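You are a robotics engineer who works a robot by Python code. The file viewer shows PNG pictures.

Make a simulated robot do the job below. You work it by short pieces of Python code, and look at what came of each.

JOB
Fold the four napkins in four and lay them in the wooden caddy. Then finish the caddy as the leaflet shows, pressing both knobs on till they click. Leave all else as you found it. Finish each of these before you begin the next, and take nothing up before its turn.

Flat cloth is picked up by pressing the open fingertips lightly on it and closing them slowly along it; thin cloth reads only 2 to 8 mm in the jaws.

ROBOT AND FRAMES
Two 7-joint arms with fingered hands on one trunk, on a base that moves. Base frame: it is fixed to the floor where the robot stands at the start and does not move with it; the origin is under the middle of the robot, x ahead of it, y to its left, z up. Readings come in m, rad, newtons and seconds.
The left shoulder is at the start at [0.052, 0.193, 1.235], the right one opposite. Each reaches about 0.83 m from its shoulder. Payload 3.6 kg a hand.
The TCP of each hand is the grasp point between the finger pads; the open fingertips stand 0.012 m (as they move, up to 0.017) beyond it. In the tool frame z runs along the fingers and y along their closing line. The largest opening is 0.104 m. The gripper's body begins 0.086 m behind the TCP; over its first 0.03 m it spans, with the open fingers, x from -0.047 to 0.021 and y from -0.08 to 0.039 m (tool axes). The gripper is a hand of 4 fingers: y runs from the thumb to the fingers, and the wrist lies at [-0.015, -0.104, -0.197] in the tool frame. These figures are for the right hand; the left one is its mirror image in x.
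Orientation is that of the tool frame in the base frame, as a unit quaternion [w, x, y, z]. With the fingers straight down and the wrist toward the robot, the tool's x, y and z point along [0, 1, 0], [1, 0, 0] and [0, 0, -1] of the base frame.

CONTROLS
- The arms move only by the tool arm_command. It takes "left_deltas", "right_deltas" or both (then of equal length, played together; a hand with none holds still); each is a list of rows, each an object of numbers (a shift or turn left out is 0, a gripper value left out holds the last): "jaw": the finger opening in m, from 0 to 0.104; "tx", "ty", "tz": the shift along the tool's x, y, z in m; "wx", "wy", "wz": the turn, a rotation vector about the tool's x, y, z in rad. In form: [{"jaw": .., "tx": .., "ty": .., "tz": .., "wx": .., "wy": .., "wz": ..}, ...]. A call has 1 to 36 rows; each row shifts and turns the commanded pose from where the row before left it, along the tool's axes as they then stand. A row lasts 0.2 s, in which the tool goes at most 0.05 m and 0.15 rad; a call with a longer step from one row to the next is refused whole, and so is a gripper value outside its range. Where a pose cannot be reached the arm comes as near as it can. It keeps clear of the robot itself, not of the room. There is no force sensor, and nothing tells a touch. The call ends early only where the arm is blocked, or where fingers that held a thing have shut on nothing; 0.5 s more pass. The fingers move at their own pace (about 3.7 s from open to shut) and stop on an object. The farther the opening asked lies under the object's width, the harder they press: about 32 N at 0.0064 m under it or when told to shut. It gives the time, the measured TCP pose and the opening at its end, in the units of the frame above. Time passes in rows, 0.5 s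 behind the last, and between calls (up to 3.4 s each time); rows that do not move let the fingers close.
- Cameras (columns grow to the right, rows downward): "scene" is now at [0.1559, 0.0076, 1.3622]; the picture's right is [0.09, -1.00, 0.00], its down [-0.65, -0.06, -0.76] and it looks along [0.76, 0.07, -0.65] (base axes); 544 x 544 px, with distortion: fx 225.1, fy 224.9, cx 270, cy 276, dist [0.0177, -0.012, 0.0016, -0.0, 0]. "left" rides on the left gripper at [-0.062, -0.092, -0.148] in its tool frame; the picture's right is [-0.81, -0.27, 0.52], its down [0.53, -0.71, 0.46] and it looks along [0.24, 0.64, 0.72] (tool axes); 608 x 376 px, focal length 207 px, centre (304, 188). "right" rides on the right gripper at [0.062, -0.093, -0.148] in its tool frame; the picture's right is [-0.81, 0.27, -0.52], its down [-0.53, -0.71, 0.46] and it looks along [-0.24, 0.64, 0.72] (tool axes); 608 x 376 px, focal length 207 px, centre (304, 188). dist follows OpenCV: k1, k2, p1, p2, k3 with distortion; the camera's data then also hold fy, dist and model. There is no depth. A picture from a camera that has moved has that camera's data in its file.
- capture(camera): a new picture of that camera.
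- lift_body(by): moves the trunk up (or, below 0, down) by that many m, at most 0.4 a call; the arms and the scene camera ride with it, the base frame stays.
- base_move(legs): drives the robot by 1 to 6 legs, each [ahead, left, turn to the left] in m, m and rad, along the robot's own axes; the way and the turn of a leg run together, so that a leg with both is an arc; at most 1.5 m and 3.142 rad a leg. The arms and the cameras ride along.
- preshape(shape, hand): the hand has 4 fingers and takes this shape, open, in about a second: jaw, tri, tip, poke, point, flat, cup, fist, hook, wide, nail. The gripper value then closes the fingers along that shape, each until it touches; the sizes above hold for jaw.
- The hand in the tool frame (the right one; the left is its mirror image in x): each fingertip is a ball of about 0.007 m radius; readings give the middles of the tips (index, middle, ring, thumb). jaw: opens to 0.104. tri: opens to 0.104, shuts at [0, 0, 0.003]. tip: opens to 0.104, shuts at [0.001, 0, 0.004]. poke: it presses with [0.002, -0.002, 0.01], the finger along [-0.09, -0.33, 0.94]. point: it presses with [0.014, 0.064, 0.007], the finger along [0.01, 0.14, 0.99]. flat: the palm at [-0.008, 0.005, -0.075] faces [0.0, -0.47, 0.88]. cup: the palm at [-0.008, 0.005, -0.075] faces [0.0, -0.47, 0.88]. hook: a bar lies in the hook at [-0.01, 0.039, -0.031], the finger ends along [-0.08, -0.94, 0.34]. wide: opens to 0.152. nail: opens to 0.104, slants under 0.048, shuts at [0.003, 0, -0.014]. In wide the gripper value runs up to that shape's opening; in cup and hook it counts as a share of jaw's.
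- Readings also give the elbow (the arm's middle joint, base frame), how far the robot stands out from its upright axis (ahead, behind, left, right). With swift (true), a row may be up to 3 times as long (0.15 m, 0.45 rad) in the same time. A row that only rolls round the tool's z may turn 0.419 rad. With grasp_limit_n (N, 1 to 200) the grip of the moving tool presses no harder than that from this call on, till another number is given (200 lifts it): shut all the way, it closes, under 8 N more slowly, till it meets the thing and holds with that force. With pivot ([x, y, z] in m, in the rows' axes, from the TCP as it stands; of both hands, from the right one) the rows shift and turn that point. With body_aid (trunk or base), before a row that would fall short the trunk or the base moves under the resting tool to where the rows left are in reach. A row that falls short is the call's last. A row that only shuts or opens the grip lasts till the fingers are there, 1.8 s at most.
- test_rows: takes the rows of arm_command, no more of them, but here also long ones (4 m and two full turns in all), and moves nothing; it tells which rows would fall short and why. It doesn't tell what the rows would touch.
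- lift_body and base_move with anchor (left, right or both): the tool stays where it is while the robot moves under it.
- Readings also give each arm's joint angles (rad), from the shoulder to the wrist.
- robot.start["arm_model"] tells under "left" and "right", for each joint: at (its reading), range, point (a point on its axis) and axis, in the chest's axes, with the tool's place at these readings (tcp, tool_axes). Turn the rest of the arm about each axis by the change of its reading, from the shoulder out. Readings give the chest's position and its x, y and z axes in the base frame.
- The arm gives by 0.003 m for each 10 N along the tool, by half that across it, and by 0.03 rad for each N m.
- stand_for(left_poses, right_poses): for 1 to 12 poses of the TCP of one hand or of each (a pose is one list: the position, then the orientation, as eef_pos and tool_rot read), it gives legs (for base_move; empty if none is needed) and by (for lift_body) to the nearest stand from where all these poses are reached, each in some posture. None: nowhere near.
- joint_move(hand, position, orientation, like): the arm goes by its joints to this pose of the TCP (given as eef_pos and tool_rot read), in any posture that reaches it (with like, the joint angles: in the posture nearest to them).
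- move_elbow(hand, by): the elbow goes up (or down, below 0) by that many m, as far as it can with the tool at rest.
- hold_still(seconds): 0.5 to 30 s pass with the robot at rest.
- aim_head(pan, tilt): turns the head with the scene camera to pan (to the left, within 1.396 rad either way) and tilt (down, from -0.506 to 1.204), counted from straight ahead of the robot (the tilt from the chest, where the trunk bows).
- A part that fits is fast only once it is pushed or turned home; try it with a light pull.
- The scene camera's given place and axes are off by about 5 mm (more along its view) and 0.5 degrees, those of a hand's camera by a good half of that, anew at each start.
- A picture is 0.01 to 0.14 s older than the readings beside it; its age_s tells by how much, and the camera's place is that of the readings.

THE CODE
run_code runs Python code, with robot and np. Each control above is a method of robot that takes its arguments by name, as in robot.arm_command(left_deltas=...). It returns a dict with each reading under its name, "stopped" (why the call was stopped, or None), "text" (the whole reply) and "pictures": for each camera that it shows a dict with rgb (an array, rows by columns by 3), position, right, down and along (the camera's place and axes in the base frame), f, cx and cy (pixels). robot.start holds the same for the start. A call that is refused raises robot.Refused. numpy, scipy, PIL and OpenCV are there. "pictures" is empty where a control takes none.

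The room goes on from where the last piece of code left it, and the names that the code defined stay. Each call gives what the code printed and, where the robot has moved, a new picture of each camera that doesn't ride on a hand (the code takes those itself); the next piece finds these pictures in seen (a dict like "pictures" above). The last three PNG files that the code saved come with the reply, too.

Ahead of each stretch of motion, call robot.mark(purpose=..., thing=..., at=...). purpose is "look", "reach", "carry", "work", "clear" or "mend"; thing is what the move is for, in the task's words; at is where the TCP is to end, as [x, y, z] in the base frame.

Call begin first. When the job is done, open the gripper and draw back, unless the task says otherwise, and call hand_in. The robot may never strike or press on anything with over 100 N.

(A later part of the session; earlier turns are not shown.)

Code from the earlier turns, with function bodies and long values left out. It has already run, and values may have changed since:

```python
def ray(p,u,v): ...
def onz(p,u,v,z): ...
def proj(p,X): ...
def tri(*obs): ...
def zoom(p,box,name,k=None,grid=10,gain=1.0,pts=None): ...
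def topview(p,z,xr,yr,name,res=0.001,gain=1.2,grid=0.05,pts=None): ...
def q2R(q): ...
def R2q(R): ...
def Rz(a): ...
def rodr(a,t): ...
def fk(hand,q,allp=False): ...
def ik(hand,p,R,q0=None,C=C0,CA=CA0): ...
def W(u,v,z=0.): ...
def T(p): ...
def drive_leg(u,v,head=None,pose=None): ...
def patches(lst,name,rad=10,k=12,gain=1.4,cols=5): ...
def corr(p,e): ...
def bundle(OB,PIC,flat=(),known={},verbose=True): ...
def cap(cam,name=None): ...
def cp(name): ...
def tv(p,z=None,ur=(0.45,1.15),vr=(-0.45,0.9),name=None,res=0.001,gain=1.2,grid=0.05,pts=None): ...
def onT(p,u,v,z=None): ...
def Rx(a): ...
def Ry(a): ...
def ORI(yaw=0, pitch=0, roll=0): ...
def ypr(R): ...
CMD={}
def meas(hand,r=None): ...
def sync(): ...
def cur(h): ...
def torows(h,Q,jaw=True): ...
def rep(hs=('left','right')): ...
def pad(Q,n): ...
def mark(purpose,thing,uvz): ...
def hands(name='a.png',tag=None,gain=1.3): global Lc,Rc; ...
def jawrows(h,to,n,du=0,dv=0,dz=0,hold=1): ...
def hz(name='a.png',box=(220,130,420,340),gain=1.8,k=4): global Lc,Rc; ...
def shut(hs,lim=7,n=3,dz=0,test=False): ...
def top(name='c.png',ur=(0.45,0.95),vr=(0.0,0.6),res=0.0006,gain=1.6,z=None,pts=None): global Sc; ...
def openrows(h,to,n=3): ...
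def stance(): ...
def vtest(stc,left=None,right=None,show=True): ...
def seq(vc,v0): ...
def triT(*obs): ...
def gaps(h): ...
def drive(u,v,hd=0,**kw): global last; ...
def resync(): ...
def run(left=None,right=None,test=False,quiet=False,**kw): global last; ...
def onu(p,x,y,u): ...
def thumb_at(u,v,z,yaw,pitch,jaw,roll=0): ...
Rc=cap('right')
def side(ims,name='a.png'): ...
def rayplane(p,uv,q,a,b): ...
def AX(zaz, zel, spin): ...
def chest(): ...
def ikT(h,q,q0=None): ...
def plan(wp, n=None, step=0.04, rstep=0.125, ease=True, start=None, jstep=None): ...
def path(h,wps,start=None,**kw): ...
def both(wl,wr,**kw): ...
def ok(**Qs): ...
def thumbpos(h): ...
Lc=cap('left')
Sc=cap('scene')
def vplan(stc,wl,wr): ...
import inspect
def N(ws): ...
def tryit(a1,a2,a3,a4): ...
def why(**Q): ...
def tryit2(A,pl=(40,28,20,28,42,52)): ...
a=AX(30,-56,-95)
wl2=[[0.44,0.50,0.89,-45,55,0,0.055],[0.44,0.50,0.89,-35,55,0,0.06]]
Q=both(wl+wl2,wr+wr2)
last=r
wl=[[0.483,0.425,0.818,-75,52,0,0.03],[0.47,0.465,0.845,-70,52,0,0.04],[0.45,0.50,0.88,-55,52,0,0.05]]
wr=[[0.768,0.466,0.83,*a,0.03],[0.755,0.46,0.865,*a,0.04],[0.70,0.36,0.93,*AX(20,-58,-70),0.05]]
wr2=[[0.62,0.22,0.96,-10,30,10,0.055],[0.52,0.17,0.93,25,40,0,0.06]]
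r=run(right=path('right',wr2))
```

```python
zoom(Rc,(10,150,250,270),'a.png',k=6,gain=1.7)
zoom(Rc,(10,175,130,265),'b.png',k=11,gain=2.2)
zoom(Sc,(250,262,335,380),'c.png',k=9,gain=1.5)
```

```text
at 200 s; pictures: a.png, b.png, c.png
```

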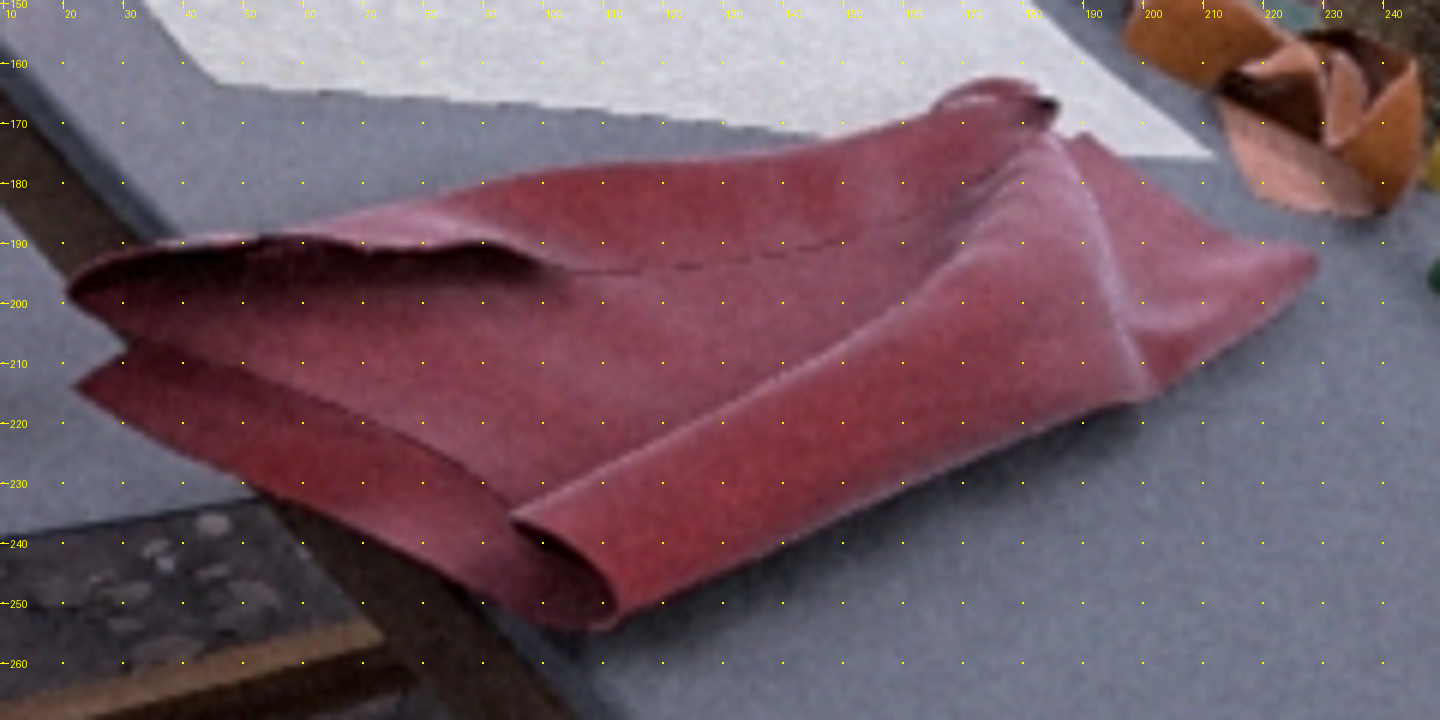

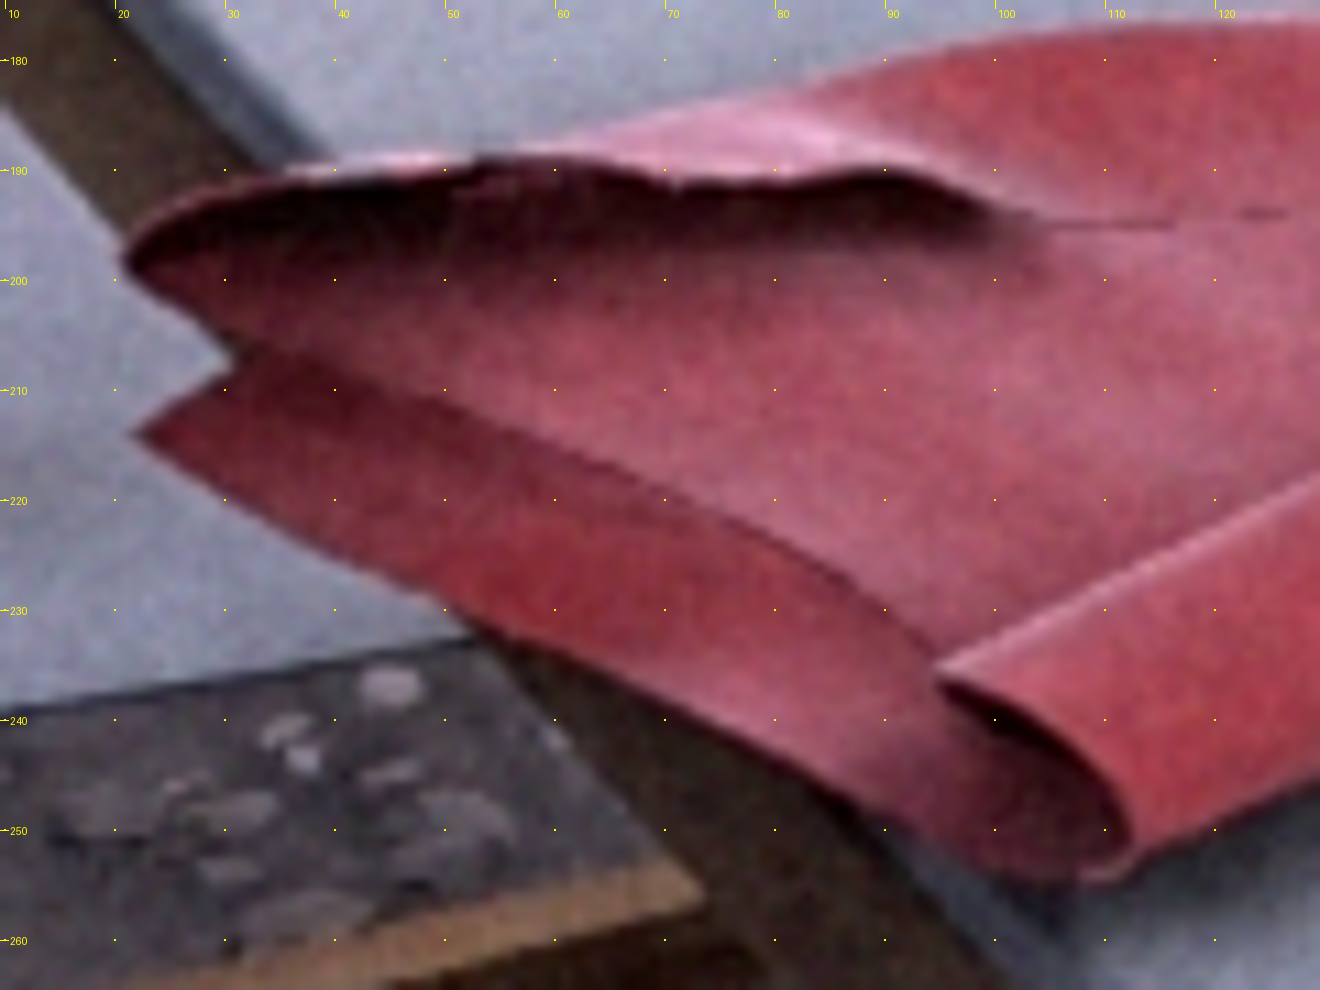

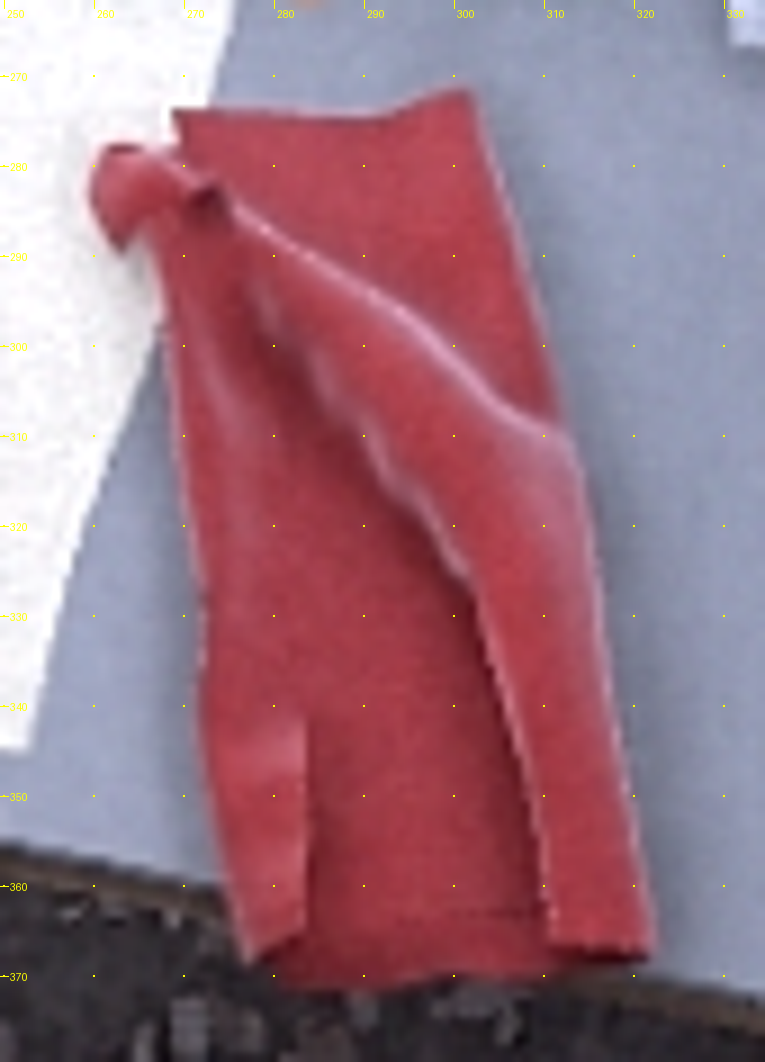

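```python
print('C2',triT((Lc,370,248.5),(Rc,54,189),(Sc,283,365)))
print('crease end',triT((Lc,379.5,269),(Rc,21,198),(Sc,277.3,368.8)))
print('C3',triT((Lc,388,271),(Rc,22,214),(Sc,280,371.5)))
print('band 2',triT((Lc,348,259),(Rc,92,190),(Sc,283.5,346)))
print('pleat tip',triT((Lc,387,233),(Rc,95,236),(Sc,310.5,367)))
print('far flap tip',triT((Lc,241,317),(Sc,263,289)))
print('far pinch crease',triT((Lc,256,287),(Rc,185,167),(Sc,273,283)))
print('top layer near edge',[onT(Rc,x,y,0.788) for x,y in [(30,206),(50,211),(80,223)]])
```

```text
C2 (array([0.4888, 0.4005, 0.8024]), [0.0014, 0.003, 0.0039])
crease end (array([0.4806, 0.4144, 0.7812]), [0.0015, 0.0012, 0.0018])
C3 (array([0.4801, 0.4052, 0.7696]), [0.0014, 0.001, 0.0007])
band 2 (array([0.5319, 0.4073, 0.7964]), [0.0002, 0.0019, 0.002])
pleat tip (array([0.5003, 0.3358, 0.7894]), [0.0023, 0.0002, 0.0023])
far flap tip (array([0.7202, 0.5139, 0.7828]), [0.0126, 0.0126])
far pinch crease (array([0.7257, 0.4739, 0.8074]), [0.0037, 0.0015, 0.0025])
top layer near edge [array([0.4764, 0.3934, 0.788 ]), array([0.4862, 0.3833, 0.788 ]), array([0.4993, 0.3598, 0.788 ])]
at 200 s; pictures: none, as the robot has not moved
```

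```python
wr=[[0.505,0.30,0.90,60,20,0,0.05],[0.503,0.415,0.84,82,5,0,0.045]]
wl=[[0.56,0.57,0.91,-45,30,0,0.05],[0.72,0.50,0.865,-35,10,0,0.05]]
Q=both(wl,wr); why(**Q); print(len(Q['left']))
if ok(**Q):
    mark('mend','red napkin',(0.503,0.42,0.80))
    r=run(**Q); top(ur=(0.43,0.88),vr=(0.2,0.6),res=0.0005); hands()
```

```text
every row is in reach
13
t 203.8
left at [0.7197 0.4997 0.8646] [-34.9   9.9   0.1] w 0.0475 | err mm [-0.3 -0.3 -0.4] tips [[0.0314, 0.0036], [0.0321, 0.0041], [0.0321, 0.0013], [-0.0326, 0.0025]]
right at [0.5031 0.4139 0.8408] [82.1  4.8  0.4] w 0.0454 | err mm [ 0.1 -1.1  0.8] tips [[0.03, 0.0047], [0.0306, 0.004], [0.0311, 0.0009], [-0.0307, 0.004]]
at 204 s; pictures: scene, c.png, a.png
```

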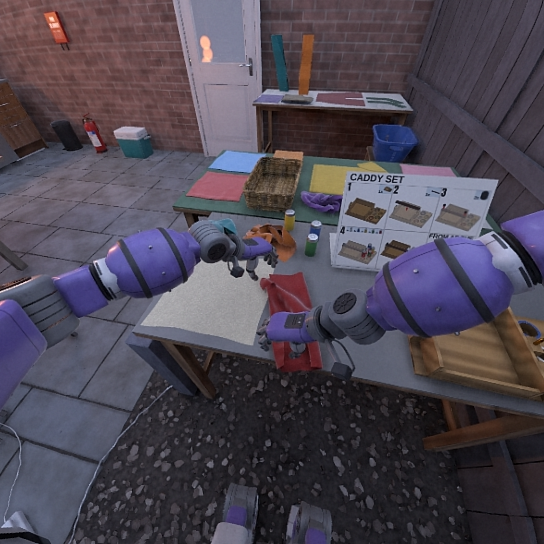

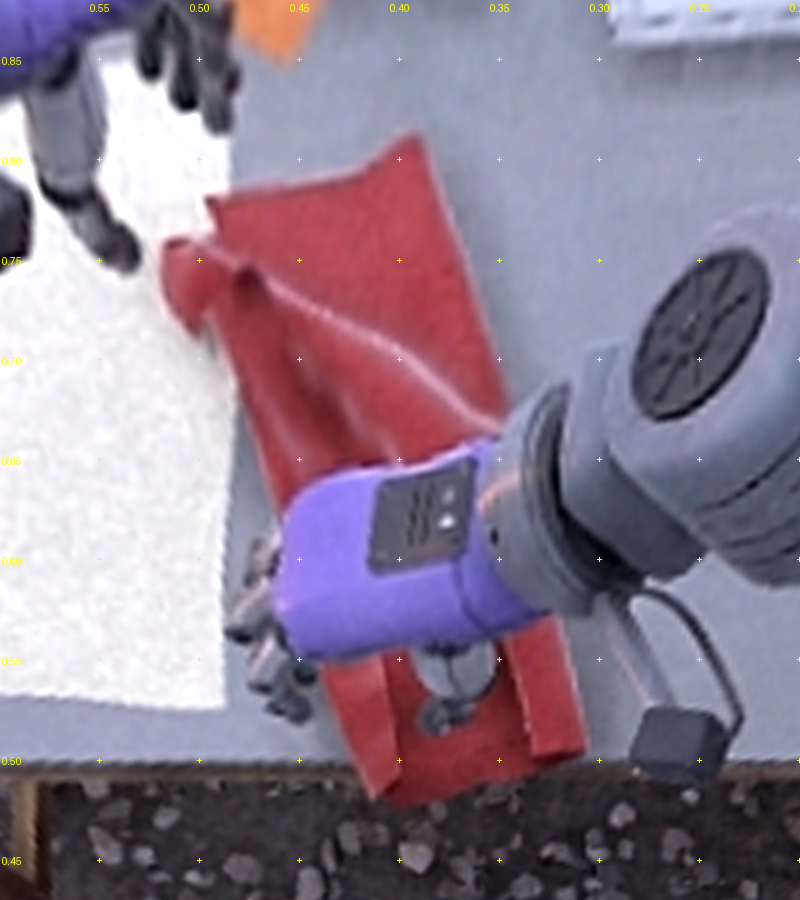

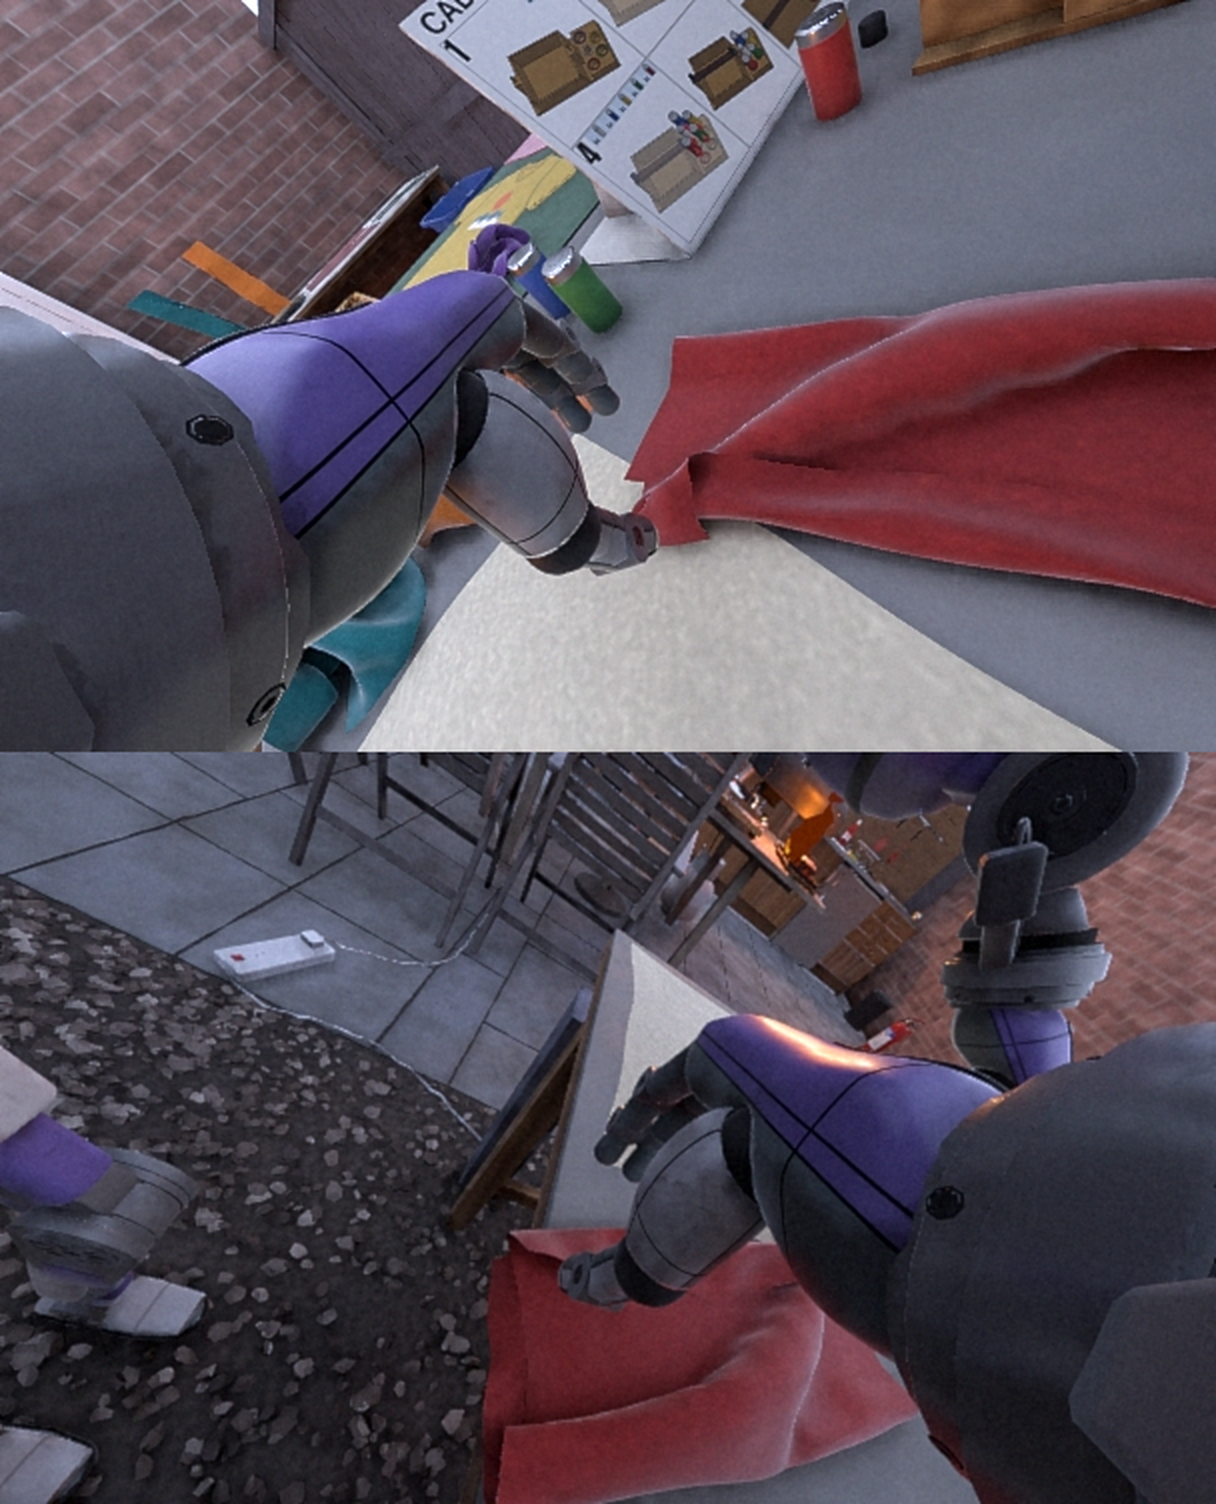

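```python
zoom(Lc,(295,190,435,295),'a.png',k=9,gain=1.8)
zoom(Rc,(230,220,370,310),'b.png',k=9,gain=1.8)
zoom(Sc,(250,262,300,300),'c.png',k=18,gain=1.3)
```

```text
at 204 s; pictures: a.png, b.png, c.png
```

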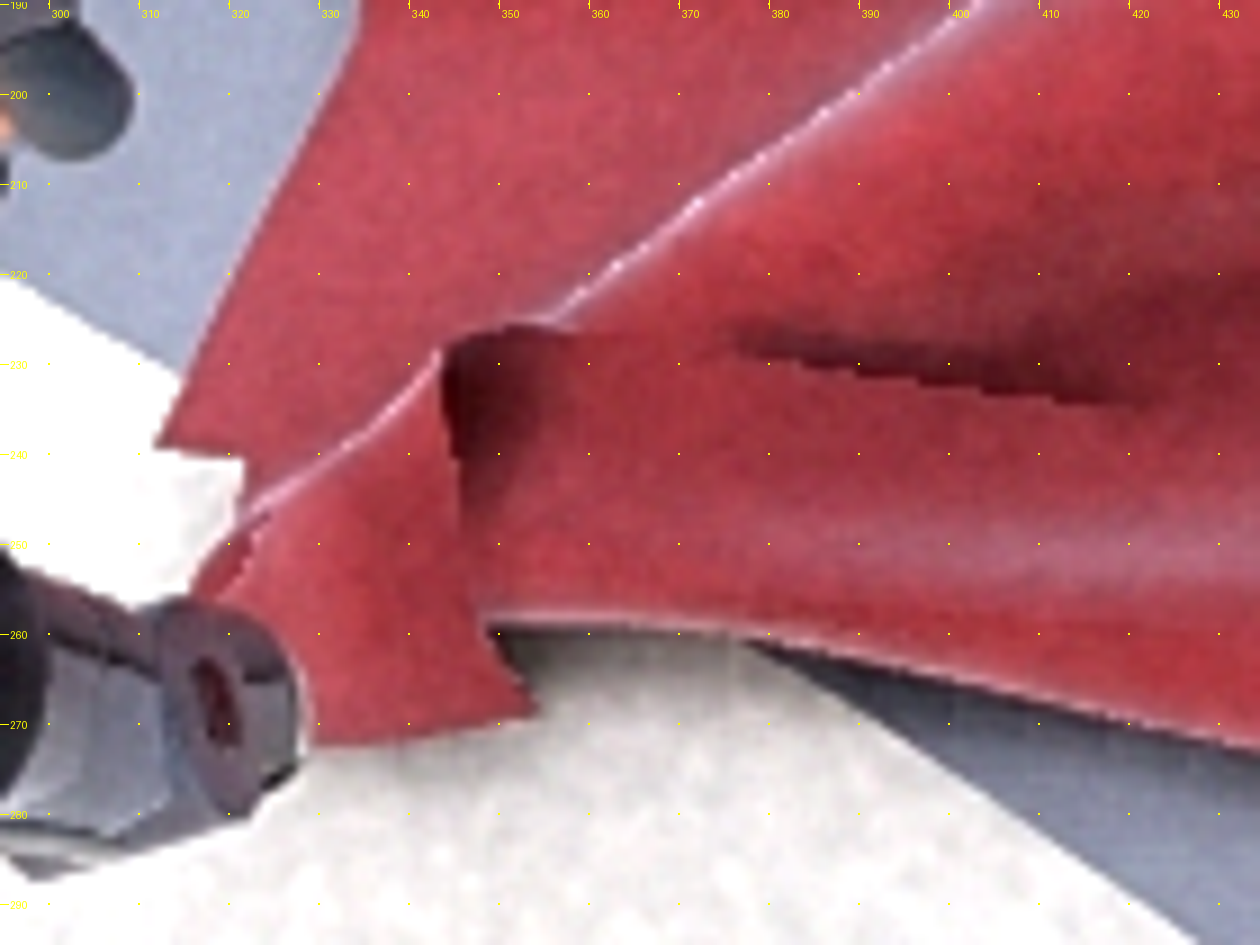

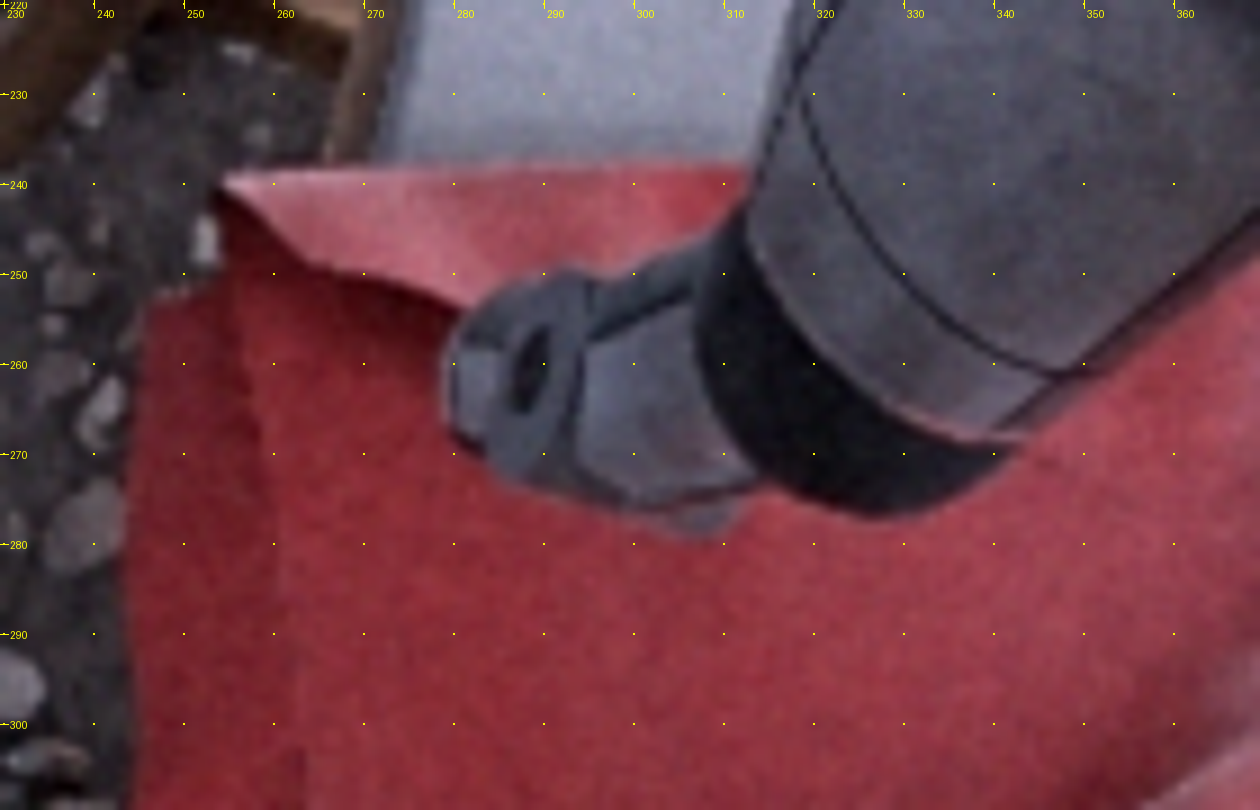

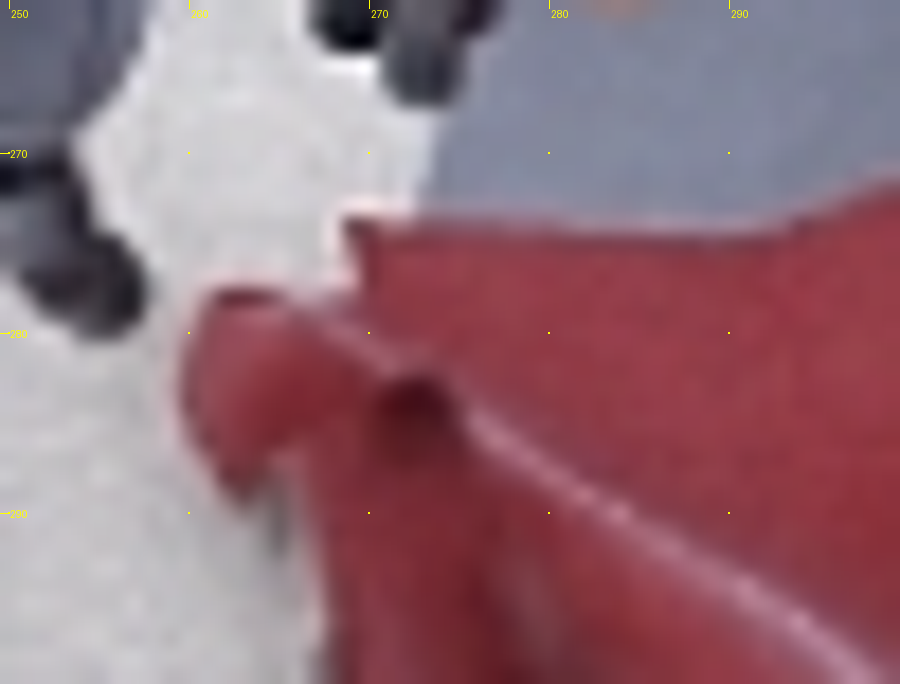

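```python
print('C1',triT((Lc,354.3,269),(Sc,263,289.5)))
print('curl',triT((Lc,344,229),(Sc,270.5,283.5)),triT((Lc,352,225.5),(Sc,273.5,282.5)))
print('C4',triT((Lc,311.5,239),(Sc,268.5,273.5)))
print('C2',triT((Rc,264,249),(Sc,283,365)), triT((Rc,254,240),(Sc,277.3,368.8)))
print('flap far',onT(Lc,315,255,0.795),onT(Sc,262,277.5,0.795))
```

```text
C1 (array([0.7037, 0.5007, 0.7913]), [0.0015, 0.0015])
curl (array([0.7117, 0.4764, 0.823 ]), [0.0029, 0.0029]) (array([0.7105, 0.4686, 0.8243]), [0.0018, 0.0018])
C4 (array([0.7785, 0.4981, 0.7858]), [0.0007, 0.0007])
C2 (array([0.4871, 0.4004, 0.7987]), [0.0012, 0.0012]) (array([0.4799, 0.4127, 0.7838]), [0.0004, 0.0004])
flap far [0.7513 0.5124 0.795 ] [0.7499 0.5135 0.795 ]
at 204 s; pictures: none, as the robot has not moved
```

```python
wl=[[0.725,0.484,0.83,-30,10,0,0.056],[0.725,0.482,0.808,-30,10,0,0.056]]
wr=[[0.503,0.418,0.815,84,5,0,0.045],[0.503,0.419,0.798,85,5,0,0.045]]
r=run(**both(wl,wr))
r=shut(['left','right'],7,3)
print(gaps('left'),gaps('right'))
hands()
```

```text
t 204.6
left at [0.7244 0.4821 0.8075] [-29.9   9.7  -0. ] w 0.0544 | err mm [-0.6  0.1 -0.5] tips [[0.0336, 0.0039], [0.0356, 0.0041], [0.035, 0.0009], [-0.035, 0.0034]]
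right at [0.5026 0.4178 0.7988] [85.   4.7  0.5] w 0.0454 | err mm [-0.4 -1.2  0.8] tips [[0.03, 0.0047], [0.0306, 0.004], [0.0311, 0.0009], [-0.0307, 0.004]]
t 207.3
left at [0.7244 0.482  0.8078] [-29.9   9.8  -0.1] w 0.0 | err mm [-0.6 -0.  -0.2] tips [[0.0036, 0.0045], [0.0045, 0.0048], [-0.0007, 0.0006], [-0.0092, 0.0043]]
right at [0.5027 0.4179 0.7989] [84.9  4.7  0.4] w 0.0 | err mm [-0.3 -1.1  0.9] tips [[0.0047, 0.0049], [0.0044, 0.0041], [0.0003, 0.0004], [-0.0077, 0.0039]]
[0.0128 0.0137 0.0085] [0.0124 0.0121 0.008 ]
at 207 s; pictures: scene, a.png
```

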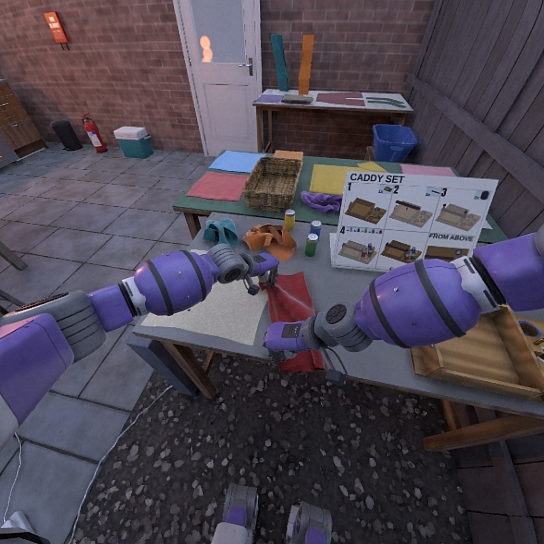

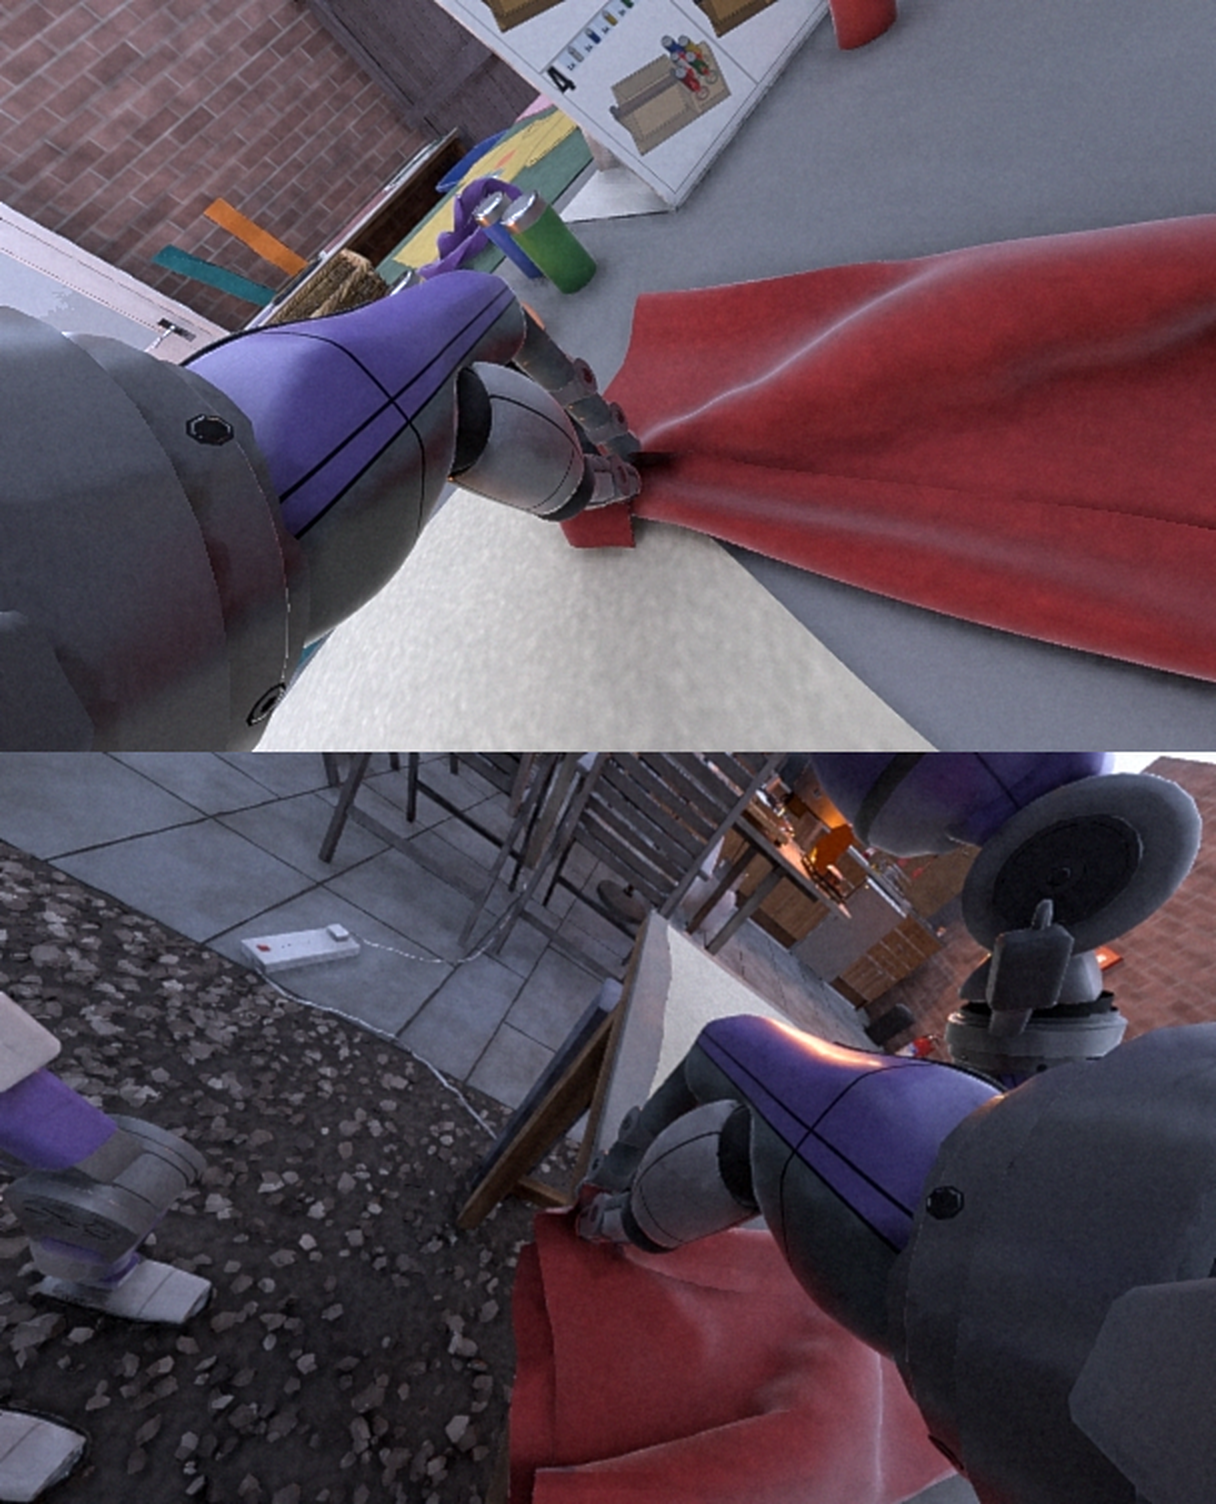

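```python
wl=N([[0.735,0.445,0.865,-30,10,0],[0.744,0.365,0.905,-30,12,0],[0.746,0.275,0.885,-30,15,0],[0.746,0.19,0.825,-30,15,0]])
wr=N([[0.50,0.39,0.86,82,8,0],[0.498,0.315,0.91,75,15,0],[0.497,0.225,0.89,68,25,0],[0.497,0.14,0.82,60,35,0]])
Q=both(wl,wr); why(**Q); print(len(Q['left']))
```

```text
every row is in reach
11
at 207 s; pictures: scene
```

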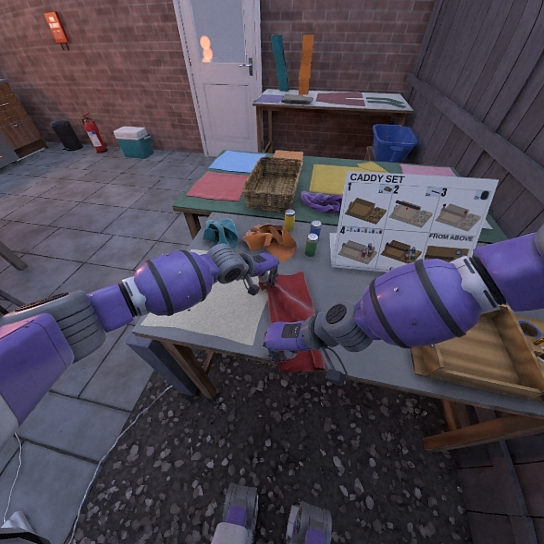

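```python
mark('mend','red napkin',(0.497,0.14,0.82))
r=run(**Q)
print(gaps('left'),gaps('right'))
top(ur=(0.43,0.88),vr=(0.03,0.58),res=0.0005); hands()
```

```text
t 210.1
left at [0.7461 0.1898 0.8244] [-29.9  14.7   0.2] w 0.0 | err mm [ 0.1 -0.2 -0.6] tips [[0.0032, 0.0041], [0.0033, 0.0049], [-0.0007, 0.0006], [-0.0092, 0.0043]]
right at [0.4978 0.1383 0.8212] [60.  34.9  0.1] w 0.0 | err mm [ 0.8 -1.7  1.2] tips [[0.0049, 0.0045], [0.0041, 0.0057], [0.0003, 0.0004], [-0.0079, 0.0036]]
[0.0124 0.0125 0.0085] [0.0128 0.012  0.0082]
at 210 s; pictures: scene, c.png, a.png
```

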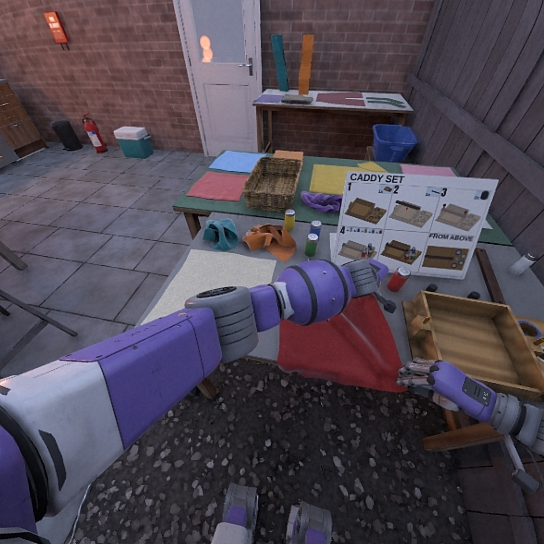

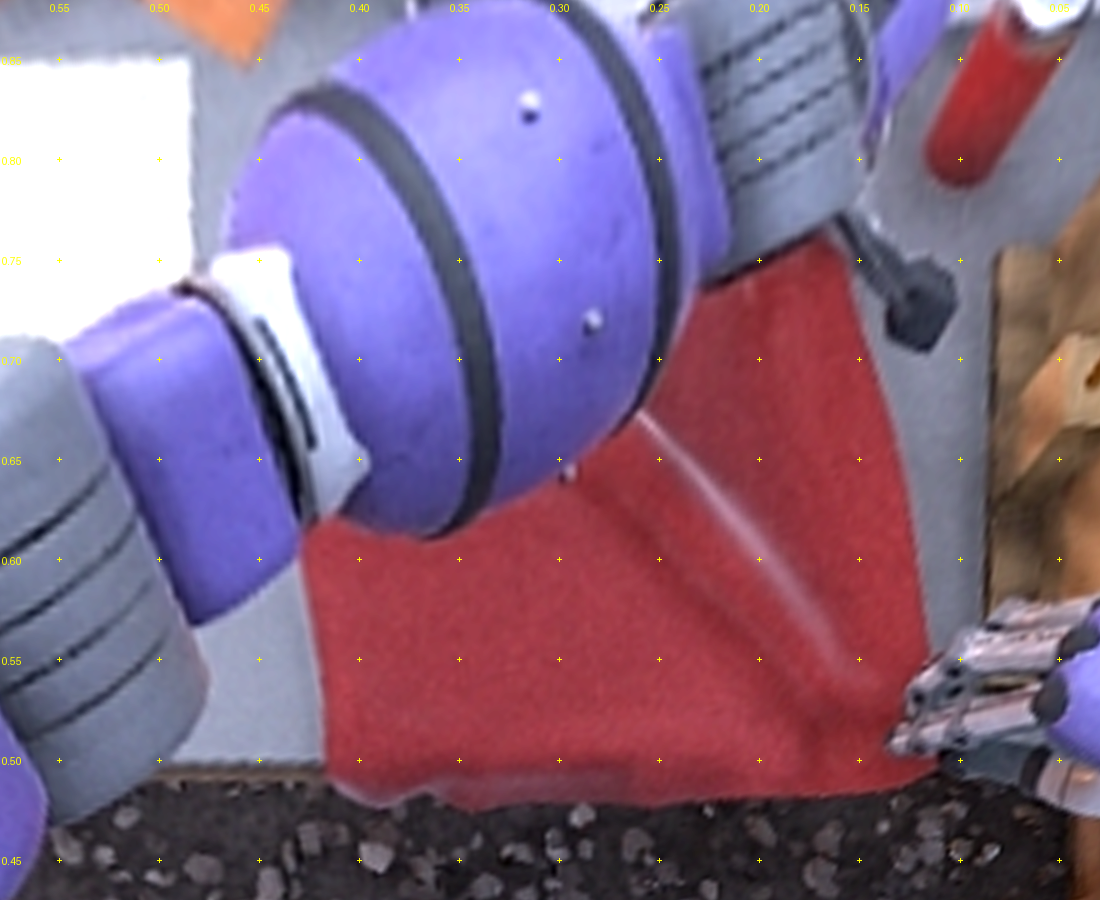

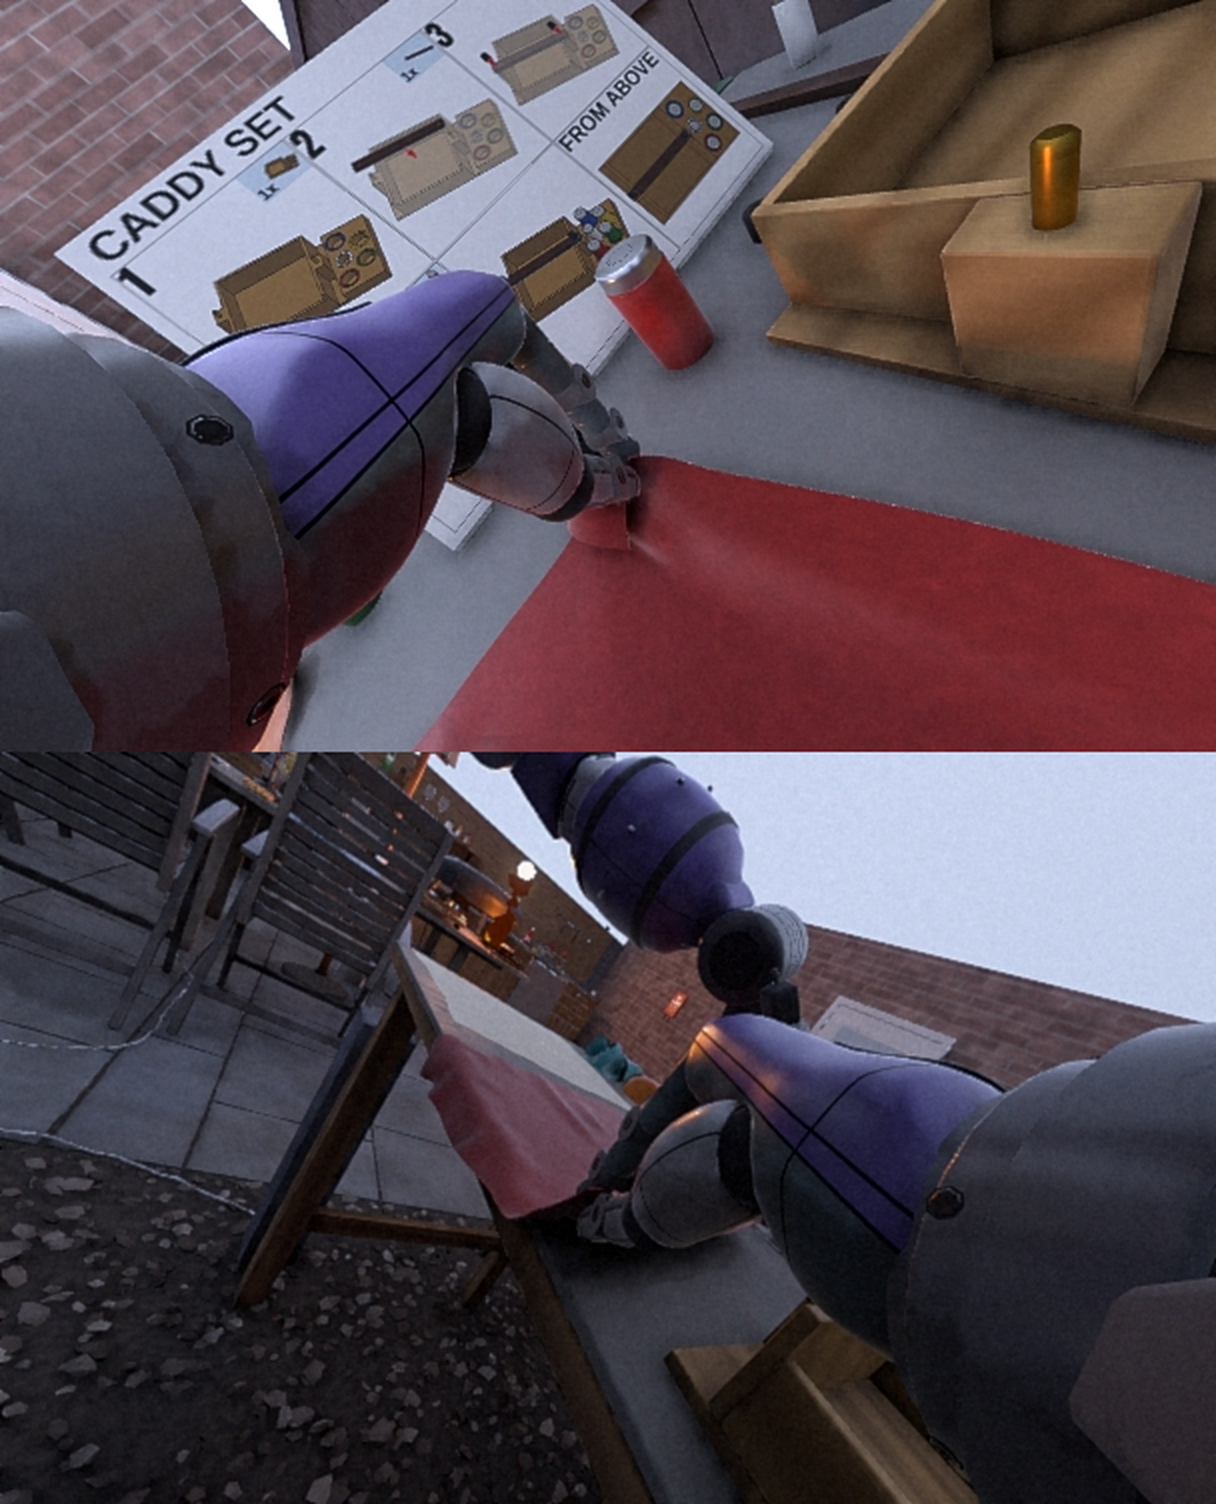

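```python
def jaws(**kw):
    global last
    d={h+'_deltas':[{'jaw':j}] for h,j in kw.items()}
    r=robot.arm_command(**d); last=r
    for h,j in kw.items():
        c=CMD[h]
        print(type(c),len(c))
    return r
print({h:[type(x) for x in CMD[h]] if not isinstance(CMD[h],dict) else CMD[h].keys() for h in CMD})
print(CMD['left'])
print(openrows('left',0.03,2))
```

```text
{'left': [<class 'numpy.ndarray'>, <class 'numpy.ndarray'>, <class 'numpy.float64'>], 'right': [<class 'numpy.ndarray'>, <class 'numpy.ndarray'>, <class 'numpy.float64'>]}
[array([0.69504592, 0.33094889, 0.825     ]), array([[ 0.32271709,  0.91424442,  0.24497105],
       [ 0.94649547, -0.31172077, -0.08352533],
       [ 0.        ,  0.25881905, -0.96592583]]), np.float64(0.0)]
[[ 7.46e-01  1.90e-01  8.25e-01 -3.00e+01  1.50e+01  0.00e+00  3.00e-02]
 [ 7.46e-01  1.90e-01  8.25e-01 -3.00e+01  1.50e+01  0.00e+00  3.00e-02]]
at 210 s; pictures: none, as the robot has not moved
```

```python
mark('clear','red napkin',(0.52,0.55,0.92))
o=openrows('left',0.035,1)
p=path('left',[[0.748,0.19,0.865,-30,15,0,0.045],[0.66,0.36,0.93,-30,25,0,0.06],[0.54,0.56,0.92,-30,40,0,0.06]])
p[0][6]=max(p[0][6],0.036)
for row in p: row[6]=max(row[6],0.036)
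r=run(left=np.vstack([o,p]))
top(ur=(0.43,0.88),vr=(0.03,0.58),res=0.0005); hands()
```

```text
t 214.8
left at [0.5406 0.5591 0.9203] [-30.   39.8  -0. ] w 0.0598 | err mm [ 0.6 -0.9  0.3] tips [[0.0357, 0.0038], [0.0367, 0.0047], [0.037, 0.0002], [-0.0381, 0.0028]]
at 215 s; pictures: scene, c.png, a.png
```

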